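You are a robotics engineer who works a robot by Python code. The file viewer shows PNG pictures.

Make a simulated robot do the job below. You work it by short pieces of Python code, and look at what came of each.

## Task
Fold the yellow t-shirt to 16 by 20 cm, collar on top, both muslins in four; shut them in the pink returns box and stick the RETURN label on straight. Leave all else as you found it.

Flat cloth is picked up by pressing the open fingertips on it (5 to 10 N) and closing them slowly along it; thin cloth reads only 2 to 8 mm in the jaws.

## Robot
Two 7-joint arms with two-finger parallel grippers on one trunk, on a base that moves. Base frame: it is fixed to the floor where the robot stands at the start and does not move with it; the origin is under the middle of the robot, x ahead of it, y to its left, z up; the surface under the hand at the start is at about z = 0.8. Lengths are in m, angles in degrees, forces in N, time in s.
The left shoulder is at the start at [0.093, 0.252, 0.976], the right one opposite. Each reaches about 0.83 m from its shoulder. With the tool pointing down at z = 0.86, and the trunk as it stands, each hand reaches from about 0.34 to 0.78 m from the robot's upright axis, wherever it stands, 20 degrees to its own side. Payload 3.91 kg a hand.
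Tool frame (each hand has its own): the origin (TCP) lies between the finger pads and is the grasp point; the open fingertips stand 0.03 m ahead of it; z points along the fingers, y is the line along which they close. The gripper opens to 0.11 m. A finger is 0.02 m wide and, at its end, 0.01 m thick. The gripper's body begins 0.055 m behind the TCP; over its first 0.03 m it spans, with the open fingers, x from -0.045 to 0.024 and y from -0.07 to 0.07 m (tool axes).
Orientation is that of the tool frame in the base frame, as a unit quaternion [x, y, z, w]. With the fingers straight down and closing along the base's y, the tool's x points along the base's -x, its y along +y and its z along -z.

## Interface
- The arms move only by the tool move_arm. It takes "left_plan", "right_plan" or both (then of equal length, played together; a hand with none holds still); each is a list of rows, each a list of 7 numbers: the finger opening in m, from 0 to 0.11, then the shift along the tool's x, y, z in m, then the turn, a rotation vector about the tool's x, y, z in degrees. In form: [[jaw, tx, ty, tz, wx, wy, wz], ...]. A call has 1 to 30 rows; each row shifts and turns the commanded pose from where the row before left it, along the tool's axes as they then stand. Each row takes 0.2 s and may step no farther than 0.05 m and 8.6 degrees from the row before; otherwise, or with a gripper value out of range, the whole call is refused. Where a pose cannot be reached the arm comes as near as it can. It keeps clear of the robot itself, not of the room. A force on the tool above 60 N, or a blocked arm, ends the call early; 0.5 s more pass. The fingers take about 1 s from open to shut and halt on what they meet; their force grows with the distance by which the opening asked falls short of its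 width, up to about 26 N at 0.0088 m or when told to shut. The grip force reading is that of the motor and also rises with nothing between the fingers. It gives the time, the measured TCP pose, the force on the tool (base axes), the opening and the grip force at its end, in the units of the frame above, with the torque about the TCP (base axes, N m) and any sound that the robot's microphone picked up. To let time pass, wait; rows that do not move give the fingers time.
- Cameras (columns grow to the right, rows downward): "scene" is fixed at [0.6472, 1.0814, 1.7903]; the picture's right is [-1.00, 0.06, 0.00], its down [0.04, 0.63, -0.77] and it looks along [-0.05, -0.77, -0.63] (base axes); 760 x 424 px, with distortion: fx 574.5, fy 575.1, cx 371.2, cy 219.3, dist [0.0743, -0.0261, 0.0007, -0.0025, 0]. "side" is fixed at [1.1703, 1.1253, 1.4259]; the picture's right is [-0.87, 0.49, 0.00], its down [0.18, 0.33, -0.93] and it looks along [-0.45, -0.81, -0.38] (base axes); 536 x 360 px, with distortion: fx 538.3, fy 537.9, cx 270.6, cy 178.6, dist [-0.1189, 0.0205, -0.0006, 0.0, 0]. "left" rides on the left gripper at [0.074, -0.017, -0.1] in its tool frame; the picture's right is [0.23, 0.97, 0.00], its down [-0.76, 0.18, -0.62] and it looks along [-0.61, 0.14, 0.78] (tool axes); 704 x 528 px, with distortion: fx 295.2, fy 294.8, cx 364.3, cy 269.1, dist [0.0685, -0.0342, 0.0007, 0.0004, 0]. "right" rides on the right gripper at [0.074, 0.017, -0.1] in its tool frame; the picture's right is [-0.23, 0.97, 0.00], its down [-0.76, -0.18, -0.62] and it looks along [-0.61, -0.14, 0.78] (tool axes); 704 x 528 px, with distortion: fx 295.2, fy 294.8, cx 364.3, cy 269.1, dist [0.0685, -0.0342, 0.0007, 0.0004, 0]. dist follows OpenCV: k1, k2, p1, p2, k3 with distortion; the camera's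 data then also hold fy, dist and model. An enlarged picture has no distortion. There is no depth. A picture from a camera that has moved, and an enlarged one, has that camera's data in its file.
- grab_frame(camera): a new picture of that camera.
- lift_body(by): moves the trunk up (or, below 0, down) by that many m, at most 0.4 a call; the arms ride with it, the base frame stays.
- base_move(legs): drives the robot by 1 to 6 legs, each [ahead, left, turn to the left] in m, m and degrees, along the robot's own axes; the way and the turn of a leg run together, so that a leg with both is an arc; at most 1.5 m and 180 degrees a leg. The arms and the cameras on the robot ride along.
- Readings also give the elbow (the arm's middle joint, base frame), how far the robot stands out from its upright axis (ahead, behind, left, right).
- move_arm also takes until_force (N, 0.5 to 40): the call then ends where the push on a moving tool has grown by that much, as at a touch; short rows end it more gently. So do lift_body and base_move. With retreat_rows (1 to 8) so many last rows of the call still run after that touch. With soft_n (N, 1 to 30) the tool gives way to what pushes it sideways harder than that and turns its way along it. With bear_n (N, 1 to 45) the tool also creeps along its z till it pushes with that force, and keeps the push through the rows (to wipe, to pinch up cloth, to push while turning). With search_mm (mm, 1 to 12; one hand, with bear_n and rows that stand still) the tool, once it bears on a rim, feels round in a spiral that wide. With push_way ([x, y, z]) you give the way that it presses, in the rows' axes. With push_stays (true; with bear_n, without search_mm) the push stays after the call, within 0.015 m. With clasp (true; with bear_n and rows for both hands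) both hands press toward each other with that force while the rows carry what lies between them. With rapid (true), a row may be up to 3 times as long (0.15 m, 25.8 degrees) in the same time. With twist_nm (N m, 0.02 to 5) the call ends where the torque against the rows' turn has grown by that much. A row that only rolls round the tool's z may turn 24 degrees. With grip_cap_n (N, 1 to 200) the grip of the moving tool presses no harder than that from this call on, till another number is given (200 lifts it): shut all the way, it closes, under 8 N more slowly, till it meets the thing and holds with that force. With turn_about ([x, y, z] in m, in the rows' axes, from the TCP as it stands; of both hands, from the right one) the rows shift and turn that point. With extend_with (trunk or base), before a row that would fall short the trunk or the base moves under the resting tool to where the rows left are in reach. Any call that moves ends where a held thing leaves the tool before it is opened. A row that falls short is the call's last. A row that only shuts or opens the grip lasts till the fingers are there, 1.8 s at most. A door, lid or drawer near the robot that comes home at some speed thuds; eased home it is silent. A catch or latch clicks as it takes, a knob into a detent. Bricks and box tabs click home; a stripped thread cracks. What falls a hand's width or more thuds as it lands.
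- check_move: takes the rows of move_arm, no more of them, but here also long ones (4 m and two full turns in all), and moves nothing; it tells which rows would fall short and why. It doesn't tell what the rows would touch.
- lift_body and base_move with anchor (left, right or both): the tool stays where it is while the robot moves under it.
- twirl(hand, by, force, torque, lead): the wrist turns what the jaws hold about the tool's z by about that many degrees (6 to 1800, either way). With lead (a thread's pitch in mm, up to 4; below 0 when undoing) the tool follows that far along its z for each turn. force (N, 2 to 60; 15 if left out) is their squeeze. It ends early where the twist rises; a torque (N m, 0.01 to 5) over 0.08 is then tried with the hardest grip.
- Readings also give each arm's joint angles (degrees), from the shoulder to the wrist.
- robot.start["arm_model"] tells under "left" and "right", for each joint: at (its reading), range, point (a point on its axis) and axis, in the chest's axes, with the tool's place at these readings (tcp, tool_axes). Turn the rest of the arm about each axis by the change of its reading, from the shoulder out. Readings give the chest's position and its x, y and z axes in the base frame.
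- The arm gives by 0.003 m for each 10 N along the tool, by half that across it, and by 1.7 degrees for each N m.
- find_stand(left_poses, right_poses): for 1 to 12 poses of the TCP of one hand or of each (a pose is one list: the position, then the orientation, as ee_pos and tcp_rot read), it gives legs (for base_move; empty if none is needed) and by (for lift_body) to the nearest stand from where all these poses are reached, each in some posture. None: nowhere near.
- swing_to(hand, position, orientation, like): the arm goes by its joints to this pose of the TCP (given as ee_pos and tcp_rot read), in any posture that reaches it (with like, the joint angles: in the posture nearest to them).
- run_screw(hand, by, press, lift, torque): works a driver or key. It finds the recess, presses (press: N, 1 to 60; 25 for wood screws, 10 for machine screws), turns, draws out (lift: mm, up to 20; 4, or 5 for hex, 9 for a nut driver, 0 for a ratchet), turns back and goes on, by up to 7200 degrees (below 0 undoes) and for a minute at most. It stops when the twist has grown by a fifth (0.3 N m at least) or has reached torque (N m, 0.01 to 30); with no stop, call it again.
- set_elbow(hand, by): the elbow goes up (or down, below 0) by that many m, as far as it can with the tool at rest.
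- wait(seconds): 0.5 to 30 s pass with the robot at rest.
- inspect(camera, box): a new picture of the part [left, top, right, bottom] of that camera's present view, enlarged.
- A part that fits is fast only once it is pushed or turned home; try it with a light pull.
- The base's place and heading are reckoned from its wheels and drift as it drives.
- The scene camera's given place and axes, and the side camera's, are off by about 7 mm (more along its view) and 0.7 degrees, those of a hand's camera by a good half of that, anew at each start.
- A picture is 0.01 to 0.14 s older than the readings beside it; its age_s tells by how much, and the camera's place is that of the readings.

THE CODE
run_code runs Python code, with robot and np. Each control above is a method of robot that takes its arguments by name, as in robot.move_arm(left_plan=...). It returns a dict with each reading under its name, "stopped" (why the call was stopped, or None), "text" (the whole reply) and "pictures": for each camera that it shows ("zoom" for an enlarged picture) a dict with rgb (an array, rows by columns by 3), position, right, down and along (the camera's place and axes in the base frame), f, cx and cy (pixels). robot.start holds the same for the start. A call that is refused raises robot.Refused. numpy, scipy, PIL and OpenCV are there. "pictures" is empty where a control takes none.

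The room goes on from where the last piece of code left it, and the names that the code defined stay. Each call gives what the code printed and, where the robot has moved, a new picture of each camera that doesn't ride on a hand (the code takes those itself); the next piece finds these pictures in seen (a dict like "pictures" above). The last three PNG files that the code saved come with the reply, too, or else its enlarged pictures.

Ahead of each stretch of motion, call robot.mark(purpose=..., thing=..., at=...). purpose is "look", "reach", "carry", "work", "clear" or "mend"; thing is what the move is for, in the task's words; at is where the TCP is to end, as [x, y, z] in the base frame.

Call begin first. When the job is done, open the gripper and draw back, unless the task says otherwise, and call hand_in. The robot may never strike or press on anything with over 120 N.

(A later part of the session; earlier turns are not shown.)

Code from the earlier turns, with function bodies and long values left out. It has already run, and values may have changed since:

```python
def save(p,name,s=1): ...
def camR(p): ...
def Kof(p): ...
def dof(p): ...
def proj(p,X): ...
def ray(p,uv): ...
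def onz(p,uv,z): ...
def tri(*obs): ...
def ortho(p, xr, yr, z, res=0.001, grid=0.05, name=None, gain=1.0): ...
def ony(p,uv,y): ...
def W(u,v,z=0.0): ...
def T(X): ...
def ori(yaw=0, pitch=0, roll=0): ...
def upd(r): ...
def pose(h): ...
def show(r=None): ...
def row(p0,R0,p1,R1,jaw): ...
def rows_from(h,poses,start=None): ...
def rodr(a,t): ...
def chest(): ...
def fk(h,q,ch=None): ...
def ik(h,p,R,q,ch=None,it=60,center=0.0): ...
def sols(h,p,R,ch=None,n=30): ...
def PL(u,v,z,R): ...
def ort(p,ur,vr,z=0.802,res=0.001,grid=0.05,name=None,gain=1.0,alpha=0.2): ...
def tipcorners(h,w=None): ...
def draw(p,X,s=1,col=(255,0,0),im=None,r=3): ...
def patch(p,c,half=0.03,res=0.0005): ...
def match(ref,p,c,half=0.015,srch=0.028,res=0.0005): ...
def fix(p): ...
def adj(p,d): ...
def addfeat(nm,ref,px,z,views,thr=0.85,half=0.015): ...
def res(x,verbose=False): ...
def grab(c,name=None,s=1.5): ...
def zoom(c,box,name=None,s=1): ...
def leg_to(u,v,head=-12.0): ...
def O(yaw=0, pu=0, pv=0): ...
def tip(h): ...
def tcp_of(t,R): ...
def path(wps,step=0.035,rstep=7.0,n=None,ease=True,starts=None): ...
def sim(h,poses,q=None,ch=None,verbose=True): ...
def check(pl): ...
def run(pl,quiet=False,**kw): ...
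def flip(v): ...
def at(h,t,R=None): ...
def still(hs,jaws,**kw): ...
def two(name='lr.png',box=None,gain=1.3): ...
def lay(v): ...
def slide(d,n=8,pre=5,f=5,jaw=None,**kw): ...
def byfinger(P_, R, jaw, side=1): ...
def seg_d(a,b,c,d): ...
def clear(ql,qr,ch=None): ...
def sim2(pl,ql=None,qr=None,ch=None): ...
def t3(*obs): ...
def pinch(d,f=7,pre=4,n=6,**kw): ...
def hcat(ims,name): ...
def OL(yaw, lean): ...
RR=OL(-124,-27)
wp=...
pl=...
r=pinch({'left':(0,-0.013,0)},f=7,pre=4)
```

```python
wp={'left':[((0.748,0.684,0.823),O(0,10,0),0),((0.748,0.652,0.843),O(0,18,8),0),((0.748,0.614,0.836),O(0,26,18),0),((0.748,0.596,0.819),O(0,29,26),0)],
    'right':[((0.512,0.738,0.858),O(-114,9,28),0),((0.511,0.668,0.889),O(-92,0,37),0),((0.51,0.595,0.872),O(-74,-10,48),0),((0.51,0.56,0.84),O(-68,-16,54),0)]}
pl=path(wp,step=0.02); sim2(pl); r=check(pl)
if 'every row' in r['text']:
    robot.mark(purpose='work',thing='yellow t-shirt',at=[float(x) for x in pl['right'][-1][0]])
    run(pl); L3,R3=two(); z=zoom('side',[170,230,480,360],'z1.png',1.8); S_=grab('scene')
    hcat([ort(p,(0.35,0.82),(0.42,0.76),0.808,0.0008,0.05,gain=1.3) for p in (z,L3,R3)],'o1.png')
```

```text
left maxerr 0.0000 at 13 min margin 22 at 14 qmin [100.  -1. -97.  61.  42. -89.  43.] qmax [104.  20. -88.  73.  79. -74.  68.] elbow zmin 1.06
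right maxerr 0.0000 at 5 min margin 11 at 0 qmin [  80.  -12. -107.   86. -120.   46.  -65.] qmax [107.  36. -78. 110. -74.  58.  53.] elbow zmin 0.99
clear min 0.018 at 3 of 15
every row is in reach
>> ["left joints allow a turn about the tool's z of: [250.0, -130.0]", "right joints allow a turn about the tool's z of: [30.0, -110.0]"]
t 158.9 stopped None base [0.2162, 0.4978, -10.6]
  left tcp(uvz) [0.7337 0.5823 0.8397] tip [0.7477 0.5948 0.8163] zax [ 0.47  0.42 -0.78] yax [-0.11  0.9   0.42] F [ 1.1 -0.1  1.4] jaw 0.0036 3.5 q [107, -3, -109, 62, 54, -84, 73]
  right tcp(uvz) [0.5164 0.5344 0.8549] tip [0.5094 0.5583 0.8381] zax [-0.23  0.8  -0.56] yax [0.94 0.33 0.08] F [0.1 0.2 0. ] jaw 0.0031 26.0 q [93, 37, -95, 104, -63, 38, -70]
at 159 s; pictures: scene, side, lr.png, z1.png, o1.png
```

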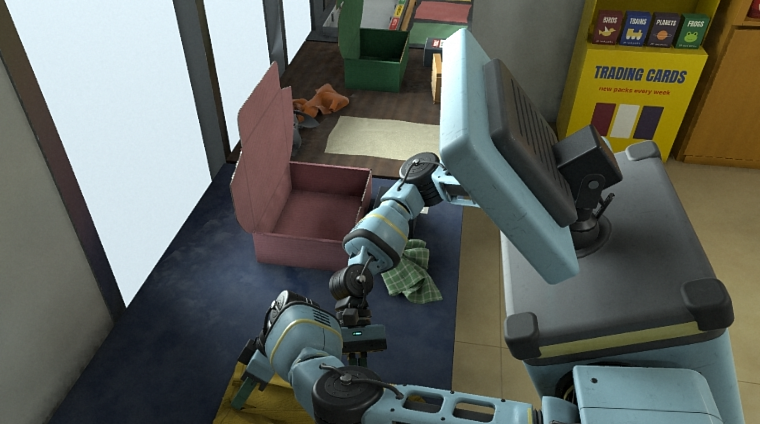

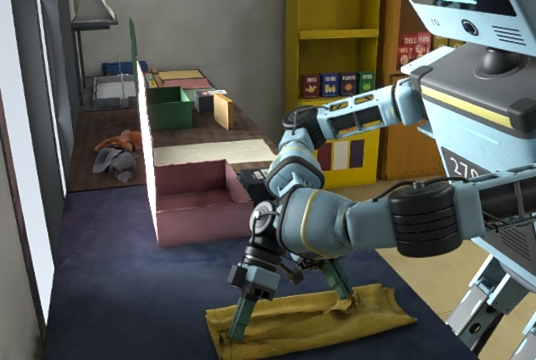

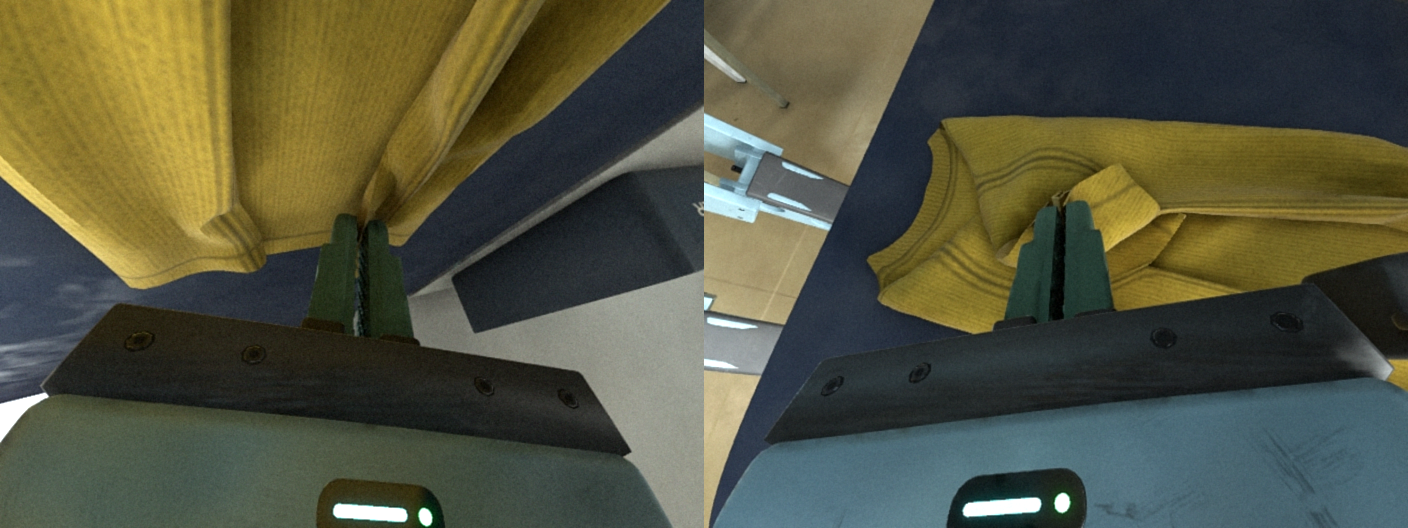

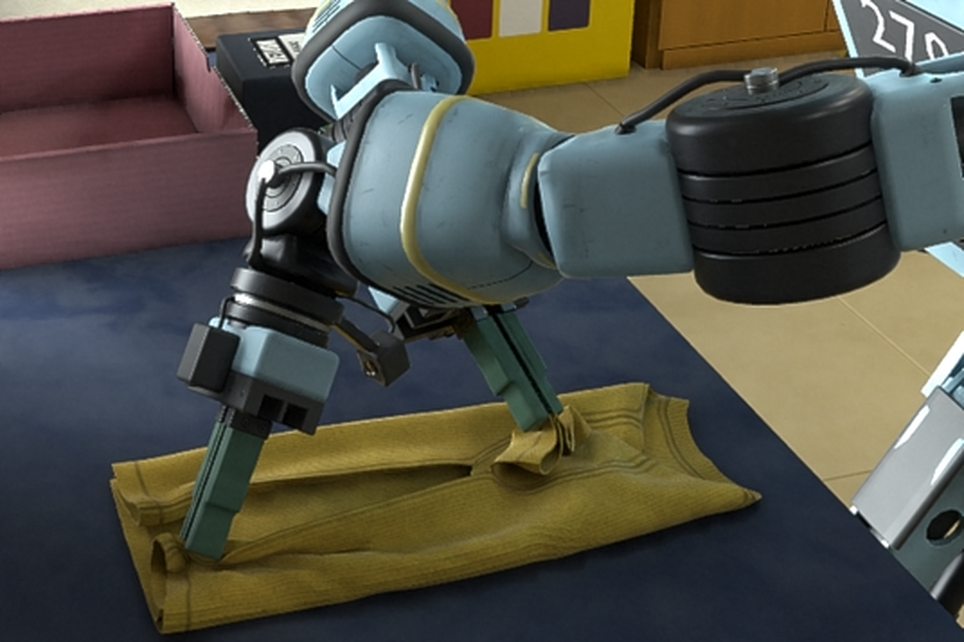

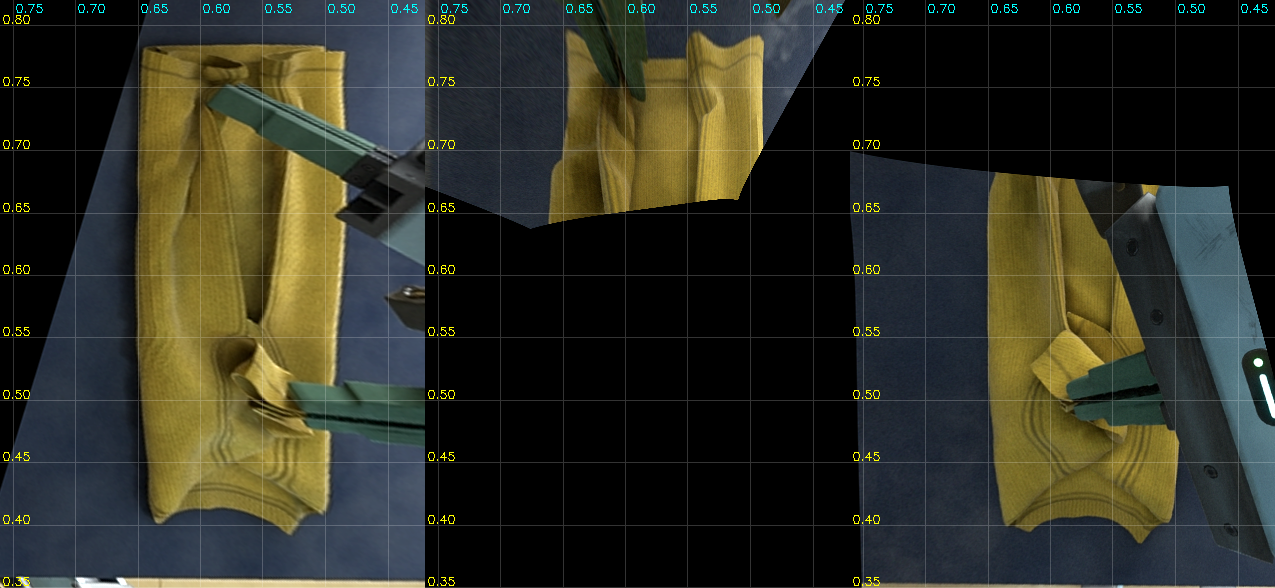

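```python
wp={'left':[((0.748,0.582,0.817),O(0,30,24),0.028),((0.746,0.568,0.831),O(0,30,16),0.03),((0.72,0.60,0.89),O(0,24,6),0.03),((0.60,0.67,0.97),O(0,8,0),0.03)],
    'right':[((0.509,0.554,0.839),None,0.03),((0.509,0.526,0.853),O(-68,-14,48),0.035),((0.50,0.47,0.91),O(-55,-6,28),0.035),((0.47,0.46,1.0),O(-20,0,8),0.035)]}
pl=path(wp,step=0.03,rstep=7.5)
for h in pl: pl[h]=[(*pose(h),0.012)]+pl[h]
sim2(pl); r=check(pl)
if 'every row' in r['text']:
    robot.mark(purpose='clear',thing='yellow t-shirt',at=[float(x) for x in pl['right'][-1][0]])
    run(pl); L3,R3=two(); z=zoom('side',[170,230,480,360],'z1.png',1.8); S_=grab('scene')
    hcat([ort(p,(0.35,0.82),(0.42,0.72),0.81,0.0007,0.05,gain=1.3) for p in (z,L3,R3)],'o1.png')
```

```text
left maxerr 0.0000 at 2 min margin 21 at 1 qmin [ 103.   -2. -105.   62.   46.  -89.   69.] qmax [121.  34. -88. 108.  87. -84.  73.] elbow zmin 1.07
right maxerr 0.0000 at 5 min margin 16 at 12 qmin [ 89.  35. -92. 104. -86.  39. -68.] qmax [125.  46. -85. 128. -65.  84. -50.] elbow zmin 1.03
clear min 0.017 at 1 of 13
every row is in reach
>> ["left joints allow a turn about the tool's z of: [240.0, -100.0]", "right joints allow a turn about the tool's z of: [260.0, -100.0]"]
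t 162.2 stopped None base [0.2162, 0.4978, -10.6]
  left tcp(uvz) [0.595  0.6704 0.9983] tip [0.5994 0.6703 0.9686] zax [ 0.14 -0.   -0.99] yax [-0.  1. -0.] F [ 0.6 -0.3  0.4] jaw 0.0294 0.0 q [118, 34, -89, 109, 86, -90, 73]
  right tcp(uvz) [0.4702 0.4563 1.0294] tip [0.4701 0.4606 0.9997] zax [-0.    0.14 -0.99] yax [0.34 0.93 0.13] F [ 0.1 -0.1 -0.1] jaw 0.0338 0.1 q [134, 35, -98, 128, -76, 75, -67]
at 162 s; pictures: scene, side, lr.png, z1.png, o1.png
```

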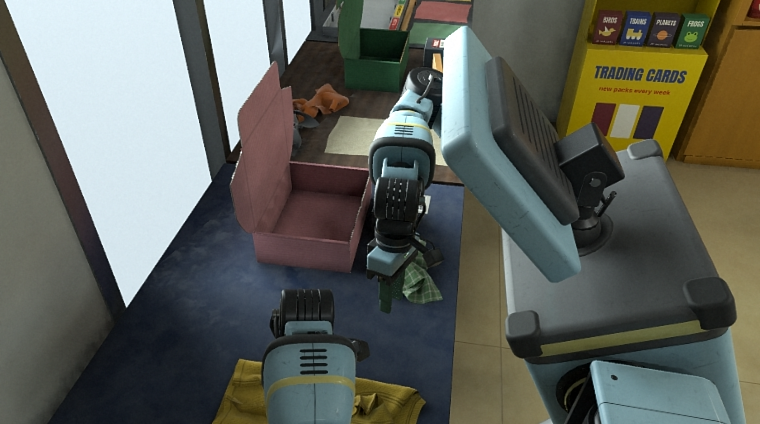

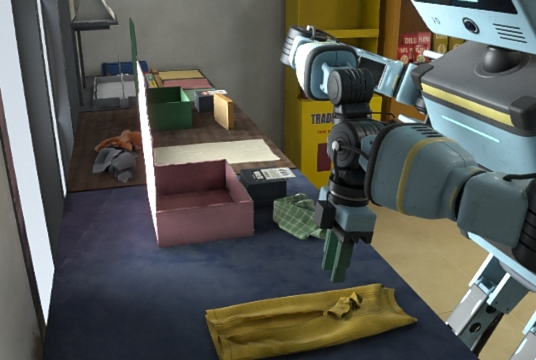

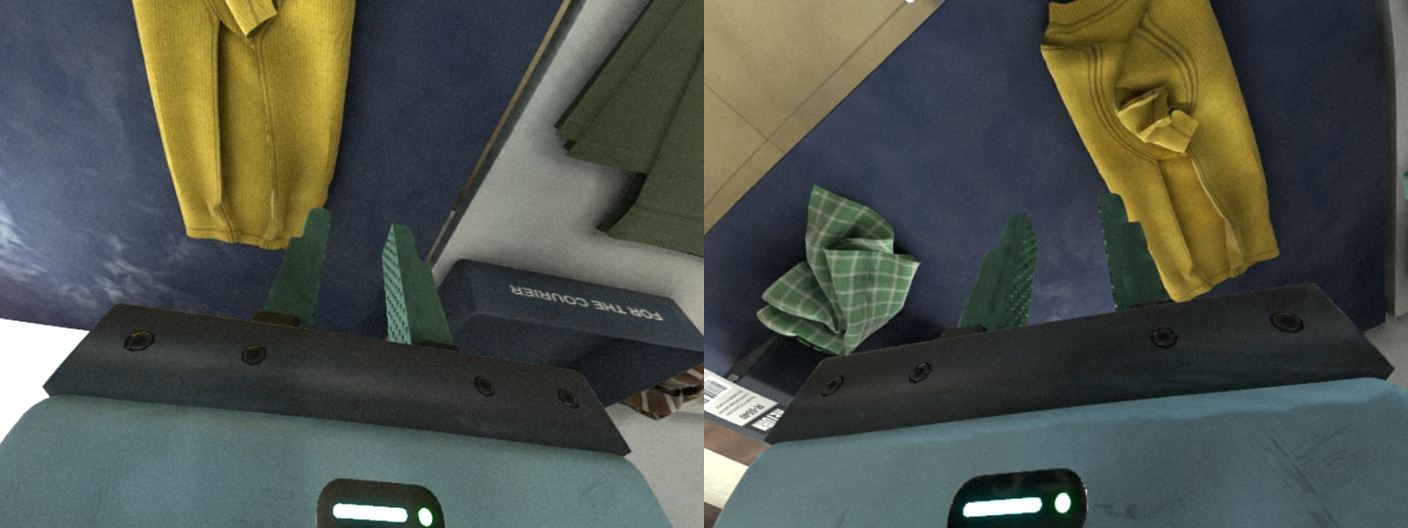

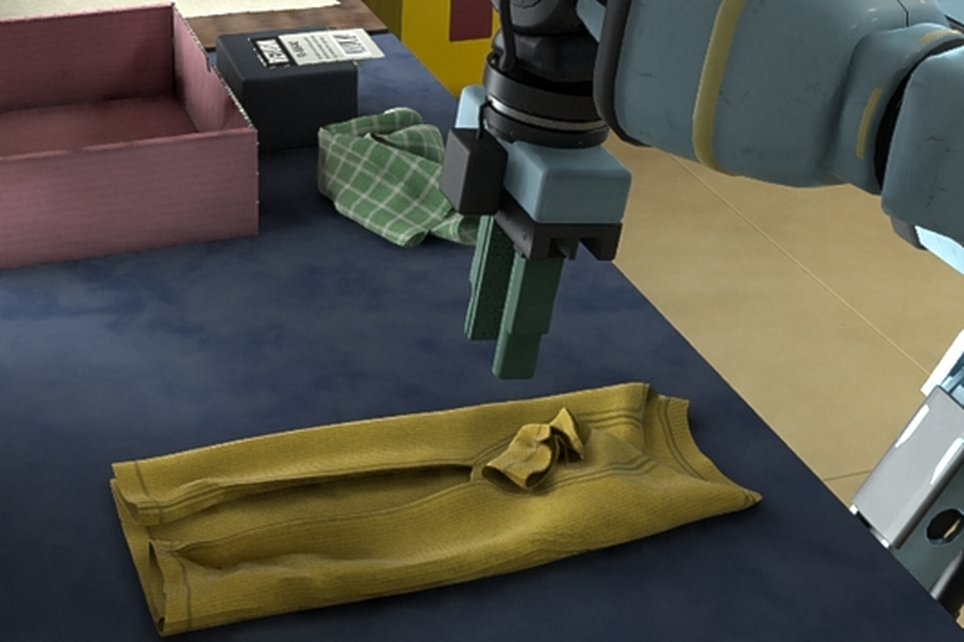

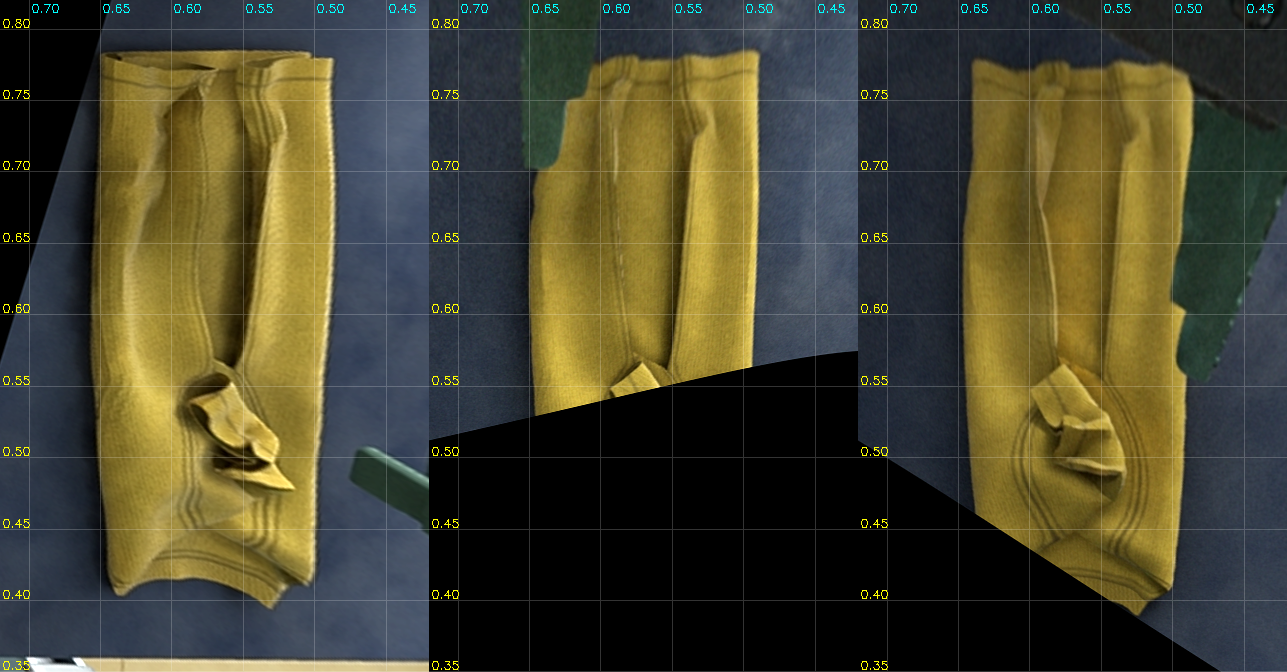

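```python
wp={'left':[((0.50,0.65,0.94),O(-45,4,-8),0.035),((0.425,0.625,0.88),O(-86,0,-14),0.038),((0.413,0.621,0.85),O(-90,0,-14),0.038)],
    'right':[((0.44,0.485,0.94),O(-55,0,12),0.035),((0.418,0.51,0.88),O(-86,0,14),0.038),((0.413,0.515,0.85),O(-90,0,14),0.038)]}
pl=path(wp); sim2(pl); r=check(pl)
if 'every row' in r['text']:
    robot.mark(purpose='reach',thing='yellow t-shirt',at=[float(x) for x in pl['right'][-1][0]])
    run(pl); L3,R3=two(); z=zoom('side',[340,260,440,345])
    hcat([ort(p,(0.36,0.50),(0.47,0.67),0.807,0.0004,0.02,gain=1.3) for p in (L3,R3,z)],'o1.png')
```

```text
left maxerr 0.0000 at 7 min margin 6 at 13 qmin [100.  35. -95. 111.  69. -88.   7.] qmax [120.  41. -90. 138.  88. -75.  71.] elbow zmin 1.08
right maxerr 0.0000 at 9 min margin 10 at 11 qmin [ 103.   28.  -98.  128. -111.   74.  -64.] qmax [131.  35. -92. 134. -78.  78.  19.] elbow zmin 1.09
clear min 0.032 at 14 of 15
every row is in reach
>> ["left joints allow a turn about the tool's z of: [200.0, -170.0]", "right joints allow a turn about the tool's z of: [170.0, -250.0]"]
t 165.6 stopped None base [0.2162, 0.4978, -10.6]
  left tcp(uvz) [0.4132 0.6287 0.88  ] tip [0.4131 0.6214 0.8509] zax [-0.01 -0.24 -0.97] yax [ 1.    0.   -0.01] F [-0.   0.1  0.2] jaw 0.0385 0.0 q [103, 40, -98, 138, 71, -73, 8]
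  right tcp(uvz) [0.4139 0.5082 0.8782] tip [0.4139 0.5153 0.8491] zax [ 0.    0.24 -0.97] yax [1. 0. 0.] F [ 0.3 -0.3  0.1] jaw 0.0367 0.0 q [118, 24, -112, 133, -108, 61, 24]
at 166 s; pictures: scene, side, lr.png, o1.png
```

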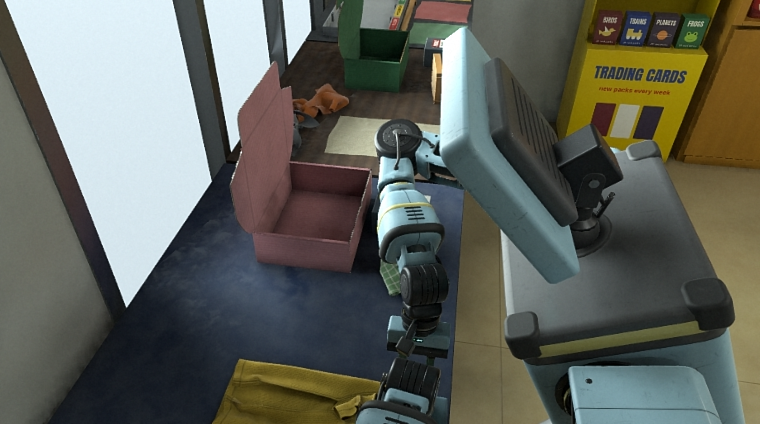

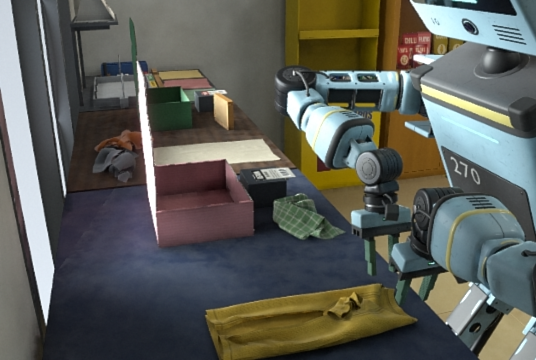

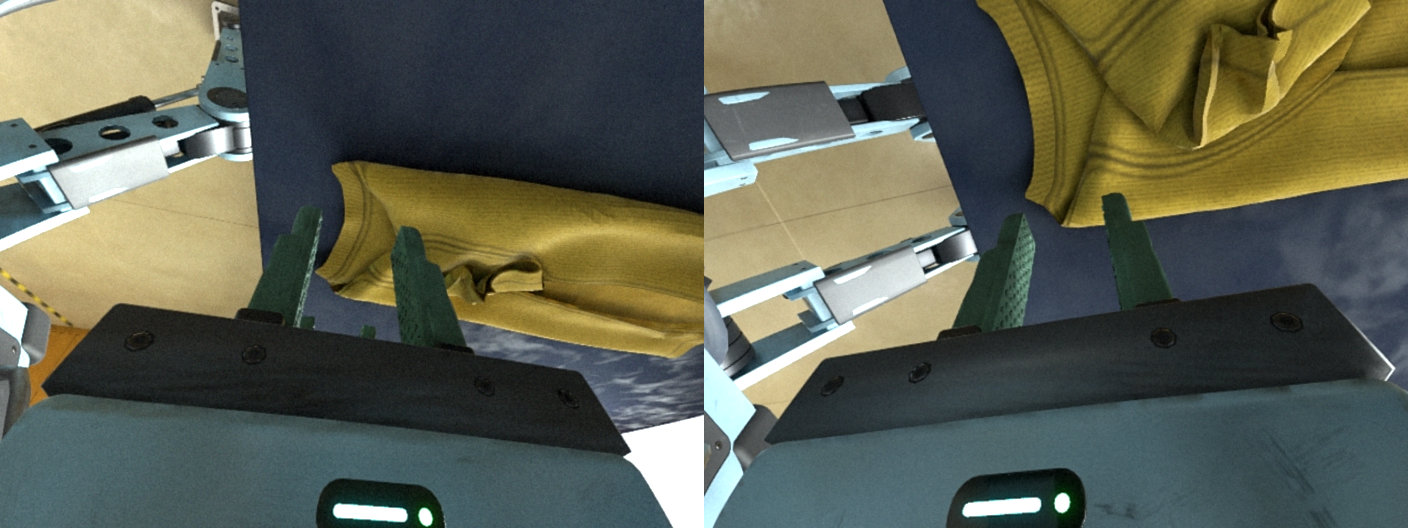

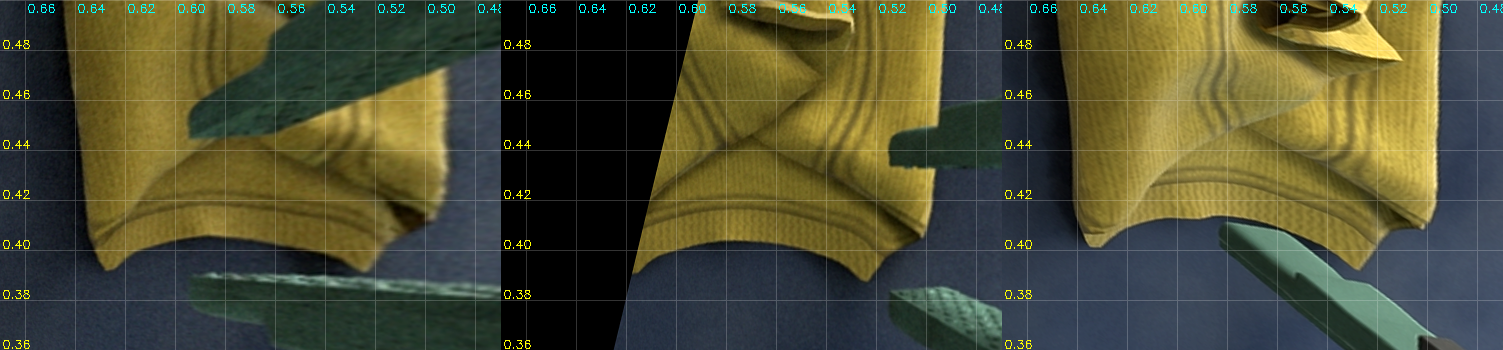

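```python
robot.mark(purpose='work',thing='yellow t-shirt',at=at('right',(0.424,0.513,0.804)))
pl=path({'left':[((0.405,0.621,0.83),O(-90,2,-12),0.038),((0.406,0.621,0.812),None,0.038)],'right':[((0.407,0.513,0.83),O(-90,2,12),0.038),((0.408,0.513,0.812),None,0.038)]},step=0.02); r=check(pl); run(pl,quiet=True)
r=pinch({'left':(0.015,0,0),'right':(0.015,0,0)},f=7,pre=5,n=7)
_=two('lrz.png',[270,130,450,265])
```

```text
every row is in reach
>> ["left joints allow a turn about the tool's z of: [220.0, -190.0]", "right joints allow a turn about the tool's z of: [180.0, -210.0]"]
t 170.1 stopped None base [0.2162, 0.4978, -10.6]
  left tcp(uvz) [0.4195 0.6243 0.8329] tip [0.4205 0.6179 0.8036] zax [ 0.03 -0.21 -0.98] yax [1.   0.   0.03] F [-1.8  0.   6.2] jaw 0.0 20.1 q [98, 37, -102, 134, 61, -72, 8]
  right tcp(uvz) [0.4206 0.509  0.8339] tip [0.4216 0.5155 0.8046] zax [ 0.03  0.22 -0.98] yax [1.   0.   0.04] F [-0.6 -1.5  7.4] jaw 0.0039 5.1 q [113, 22, -115, 129, -116, 61, 25]
at 170 s; pictures: scene, side, lrz.png
```

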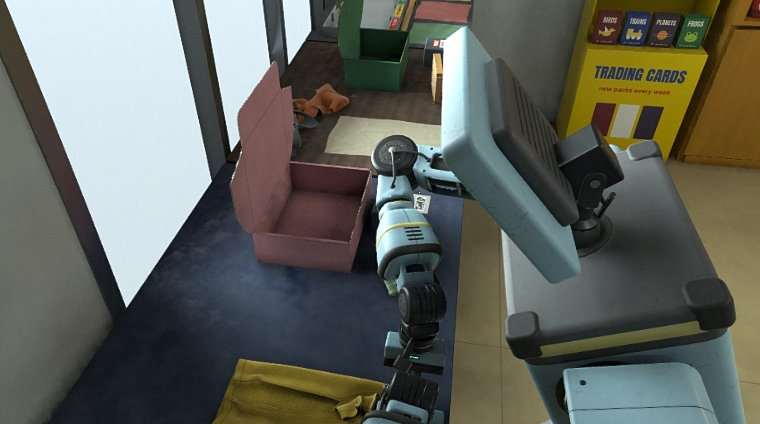

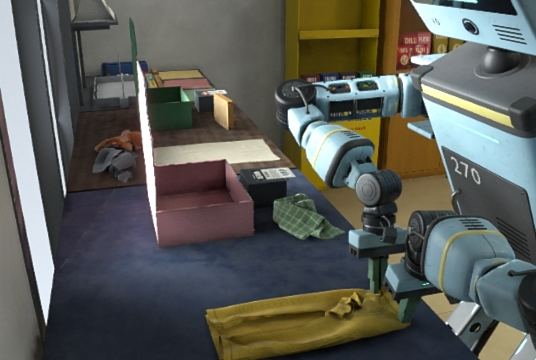

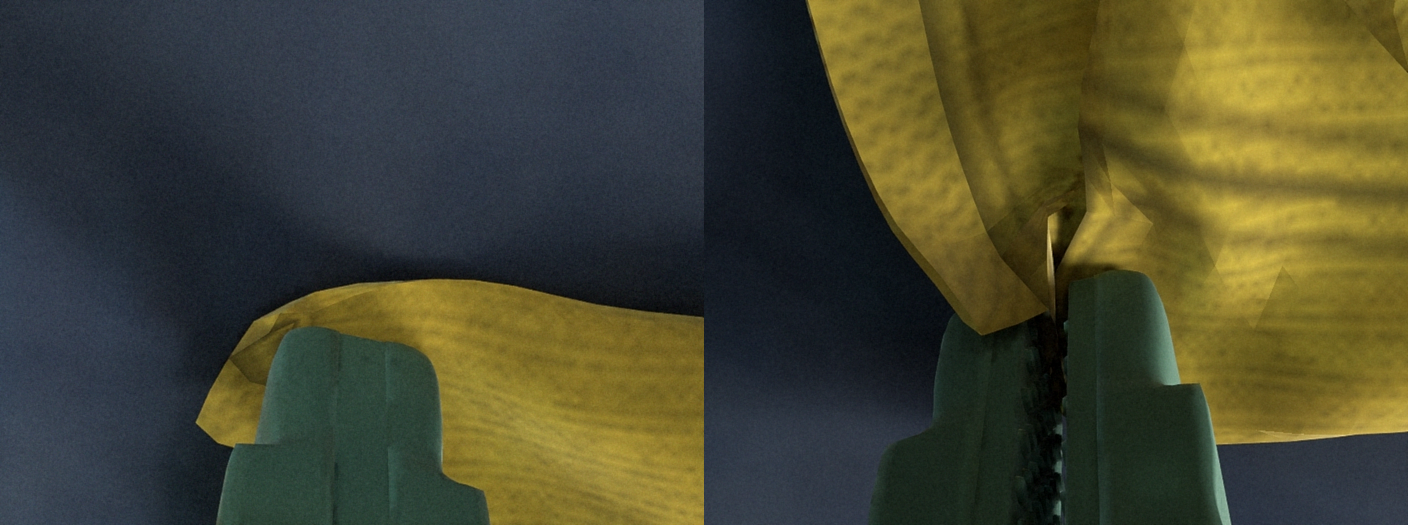

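```python
robot.mark(purpose='mend',thing='yellow t-shirt',at=at('left',(0.416,0.622,0.83)))
pl=path({'left':[((0.419,0.620,0.82),None,0.0),((0.416,0.622,0.83),O(-90,3,-10),0.034)]},n=3,ease=False); run(pl)
L3=grab('left'); z=zoom('left',[270,110,470,260]); hcat([np.clip(z['rgb']*1.3,0,255).astype(np.uint8),ort(L3,(0.36,0.50),(0.54,0.67),0.807,0.0003,0.02,gain=1.3)],'o1.png')
```

```text
>> ["left joints allow a turn about the tool's z of: [220.0, -180.0]"]
t 171.1 stopped None base [0.2162, 0.4978, -10.6]
  left tcp(uvz) [0.4147 0.6278 0.8574] tip [0.4163 0.6225 0.8279] zax [ 0.05 -0.18 -0.98] yax [1.   0.   0.05] F [-0.  -0.3  0.3] jaw 0.0338 0.1 q [101, 37, -100, 137, 63, -77, 11]
  right tcp(uvz) [0.4207 0.509  0.8339] tip [0.4217 0.5155 0.8046] zax [ 0.03  0.22 -0.98] yax [1.   0.   0.04] F [-1.1 -1.4  7.5] jaw 0.0039 5.3 q [113, 22, -115, 129, -116, 61, 25]
at 171 s; pictures: scene, side, o1.png
```

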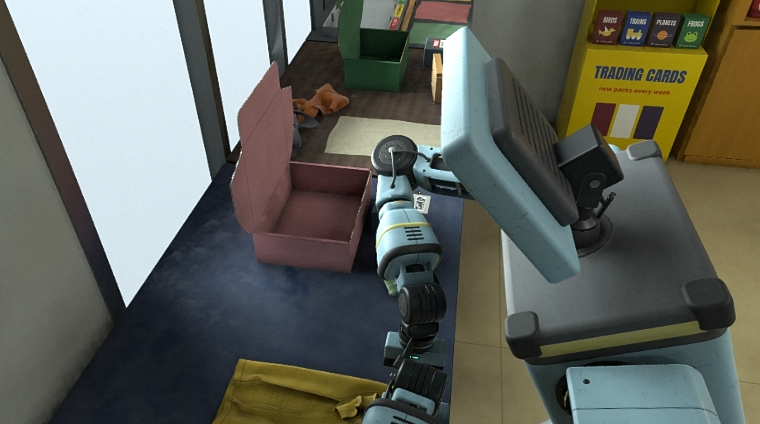

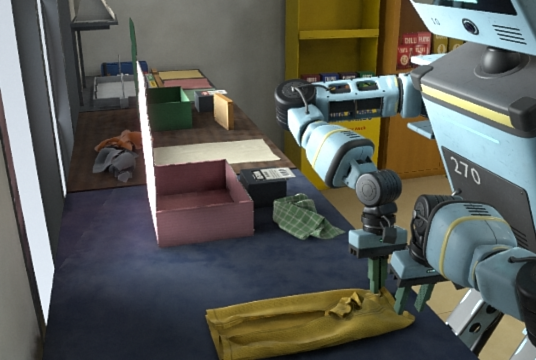

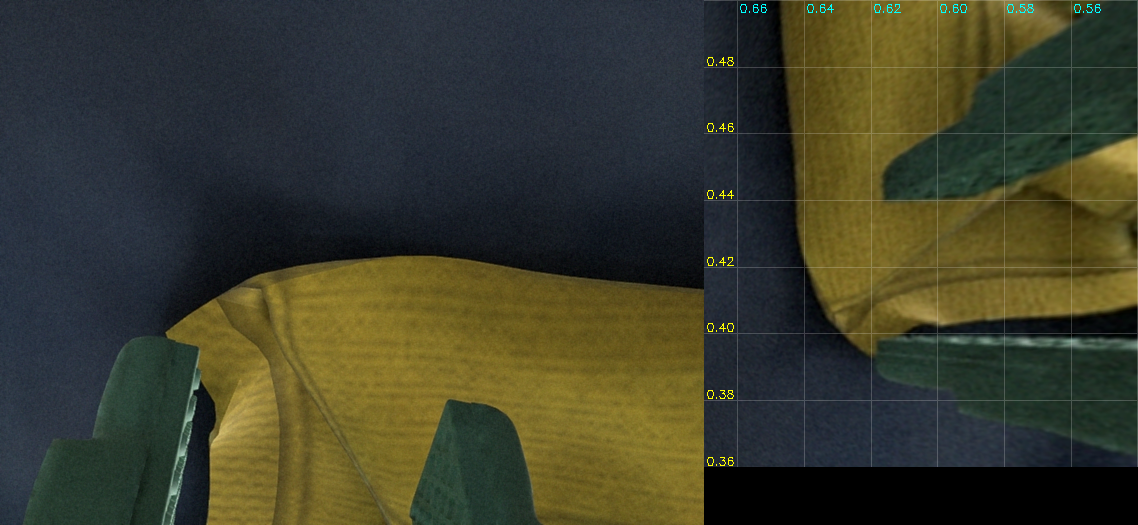

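```python
robot.mark(purpose='mend',thing='yellow t-shirt',at=at('left',(0.434,0.623,0.803)))
pl=path({'left':[((0.423,0.624,0.811),O(-90,2,-9),0.034)]},n=2,ease=False); run(pl,quiet=True)
r=pinch({'left':(0.011,0,0)},f=8,pre=4,n=7)
_=two('lrz.png',[270,130,450,265])
```

```text
>> ["left joints allow a turn about the tool's z of: [210.0, -190.0]"]
t 174.9 stopped None base [0.2162, 0.4979, -10.6]
  left tcp(uvz) [0.432  0.6262 0.8324] tip [0.4331 0.6215 0.8028] zax [ 0.03 -0.16 -0.99] yax [1.   0.   0.04] F [-2.   0.4  7.7] jaw 0.0055 5.9 q [99, 36, -101, 131, 63, -75, 7]
  right tcp(uvz) [0.4206 0.509  0.8339] tip [0.4216 0.5154 0.8046] zax [ 0.03  0.21 -0.98] yax [1.   0.   0.04] F [-0.4 -1.2  7. ] jaw 0.0039 5.3 q [113, 22, -115, 129, -116, 61, 25]
at 175 s; pictures: scene, side, lrz.png
```

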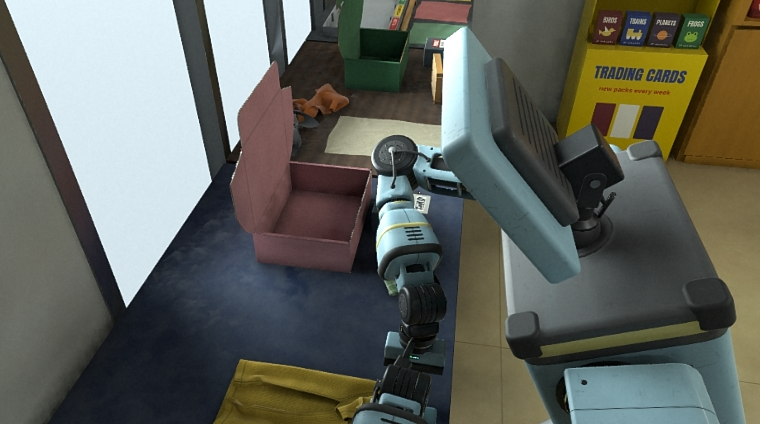

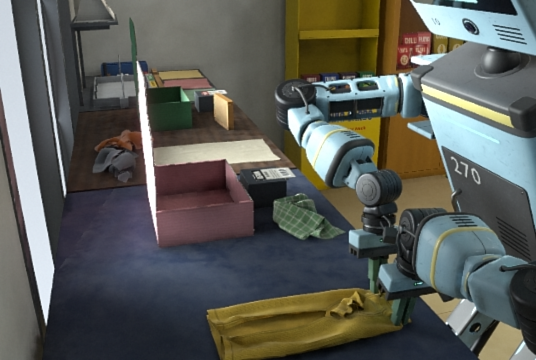

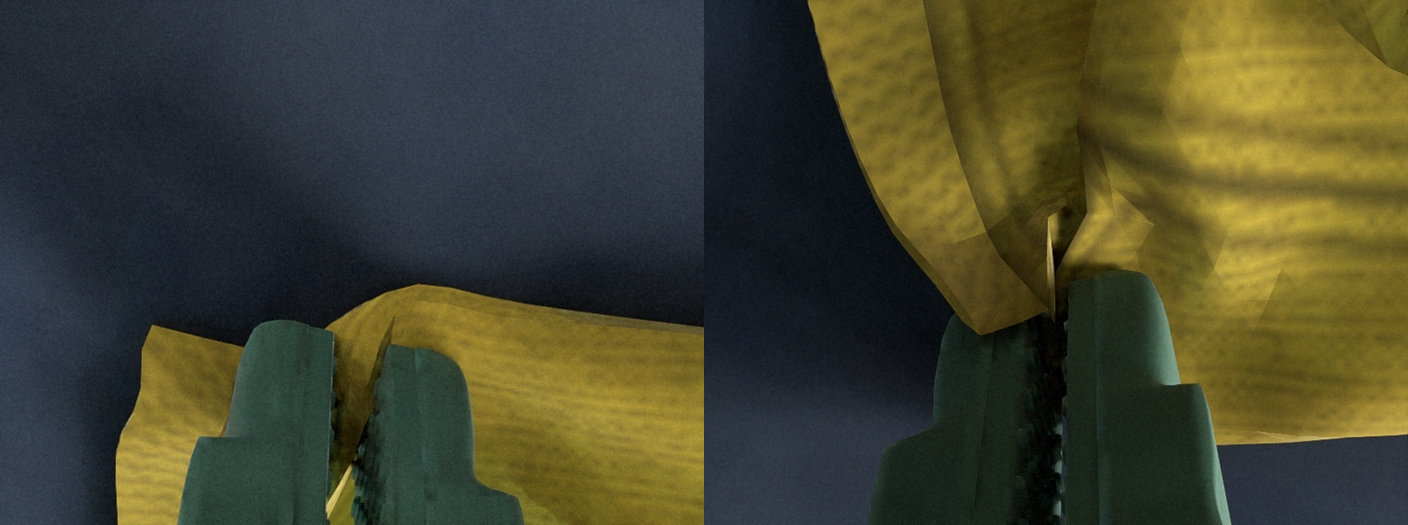

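```python
wp={'left':[((0.455,0.623,0.845),O(-90,4,-10),0),((0.52,0.624,0.905),O(-90,8,-12),0),((0.59,0.623,0.938),O(-90,12,-13),0),((0.665,0.622,0.90),O(-90,8,-13),0),((0.708,0.621,0.852),O(-90,2,-13),0),((0.718,0.621,0.829),O(-90,0,-13),0)],
    'right':[((0.445,0.514,0.849),O(-90,4,12),0),((0.516,0.513,0.913),O(-90,8,13),0),((0.59,0.512,0.948),O(-90,12,14),0),((0.672,0.511,0.906),O(-90,8,15),0),((0.719,0.510,0.854),O(-90,2,15),0),((0.729,0.510,0.829),O(-90,0,15),0)]}
pl=path(wp,step=0.028); sim2(pl); r=check(pl)
if 'every row' in r['text']:
    robot.mark(purpose='work',thing='yellow t-shirt',at=[float(x) for x in pl['right'][-1][0]])
    run(pl); L3,R3=two(); z=zoom('side',[170,230,400,360],'z1.png',1.8); S_=grab('scene')
    hcat([ort(p,(0.52,0.82),(0.42,0.72),0.812,0.0006,0.02,gain=1.3) for p in (z,L3,R3)],'o1.png')
```

```text
left maxerr 0.0000 at 12 min margin 12 at 1 qmin [ 99.  17. -99.  63.  64. -79. -47.] qmax [111.  38. -83. 132.  86. -76.   6.] elbow zmin 1.07
right maxerr 0.0000 at 13 min margin 14 at 1 qmin [ 104.   12. -110.   58. -115.   66.  -45.] qmax [117.  29. -89. 130. -88.  75.  22.] elbow zmin 1.09
clear min 0.019 at 0 of 17
every row is in reach
>> ["left joints allow a turn about the tool's z of: [120.0, -220.0]", "right joints allow a turn about the tool's z of: [220.0, -120.0]"]
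t 178.9 stopped None base [0.2162, 0.4979, -10.6]
  left tcp(uvz) [0.7188 0.6292 0.855 ] tip [0.7188 0.6225 0.8258] zax [ 0.   -0.22 -0.97] yax [1. 0. 0.] F [-0.7 -0.2  0.8] jaw 0.0029 25.7 q [103, 17, -88, 63, 90, -74, -47]
  right tcp(uvz) [0.7295 0.5011 0.854 ] tip [0.7295 0.5087 0.825 ] zax [ 0.    0.25 -0.97] yax [ 1. -0.  0.] F [-0.2  0.3  0.3] jaw 0.0036 4.7 q [109, 12, -101, 58, -78, 66, -46]
at 179 s; pictures: scene, side, lr.png, z1.png, o1.png
```

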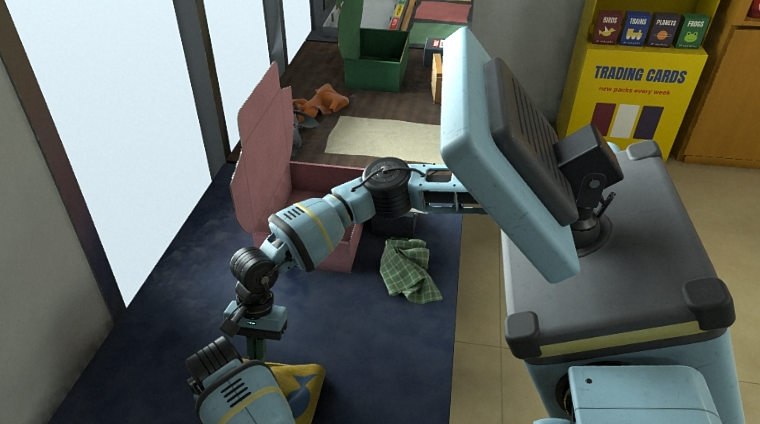

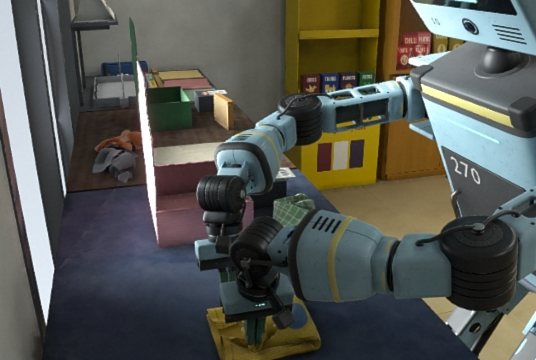

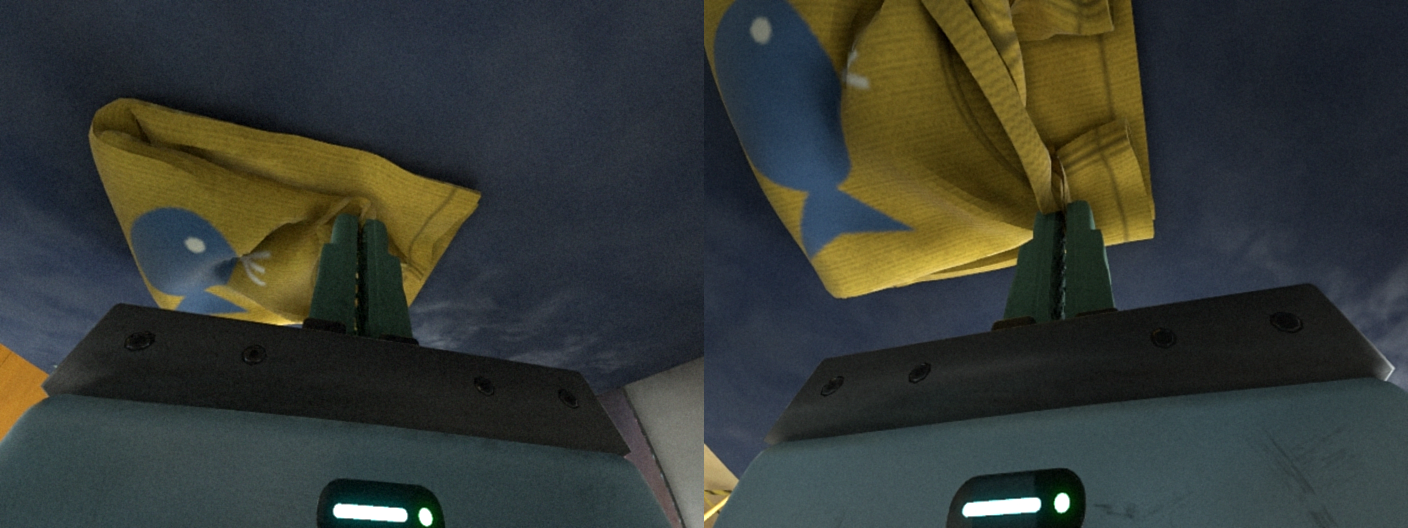

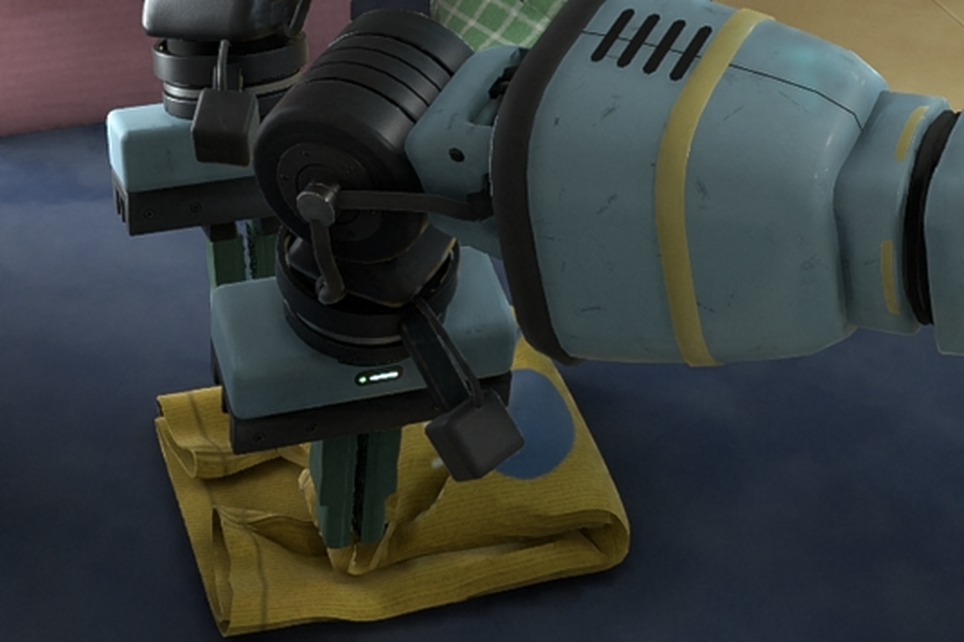

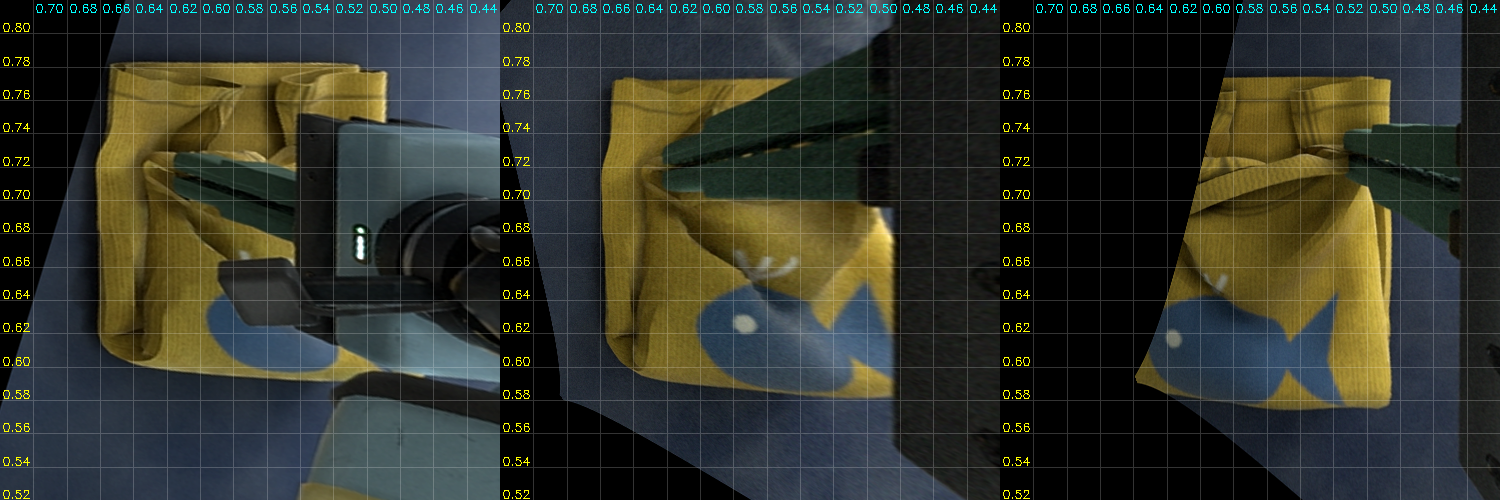

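```python
robot.mark(purpose='clear',thing='yellow t-shirt',at=at('right',(0.735,0.507,0.845)))
pl=path({'left':[((0.724,0.624,0.829),None,0.02),((0.726,0.626,0.845),None,0.04)],'right':[((0.735,0.508,0.828),None,0.02),((0.736,0.507,0.845),None,0.04)]},n=4,ease=False)
run(pl); L3,R3=two(); z=zoom('side',[190,280,340,360],'z1.png',1.8)
```

```text
>> ["left joints allow a turn about the tool's z of: [120.0, -220.0]", "right joints allow a turn about the tool's z of: [220.0, -120.0]"]
t 180.3 stopped None base [0.2162, 0.4978, -10.6]
  left tcp(uvz) [0.7257 0.6326 0.8746] tip [0.7258 0.6259 0.8454] zax [ 0.   -0.22 -0.97] yax [1. 0. 0.] F [-0.3 -0.2  0.1] jaw 0.0398 0.1 q [105, 17, -88, 62, 92, -75, -48]
  right tcp(uvz) [0.736  0.499  0.8741] tip [0.7361 0.5067 0.8451] zax [ 0.    0.25 -0.97] yax [ 1. -0.  0.] F [ 0.2 -0.3  0. ] jaw 0.0403 0.1 q [110, 12, -100, 57, -78, 68, -46]
at 180 s; pictures: scene, side, lr.png, z1.png
```

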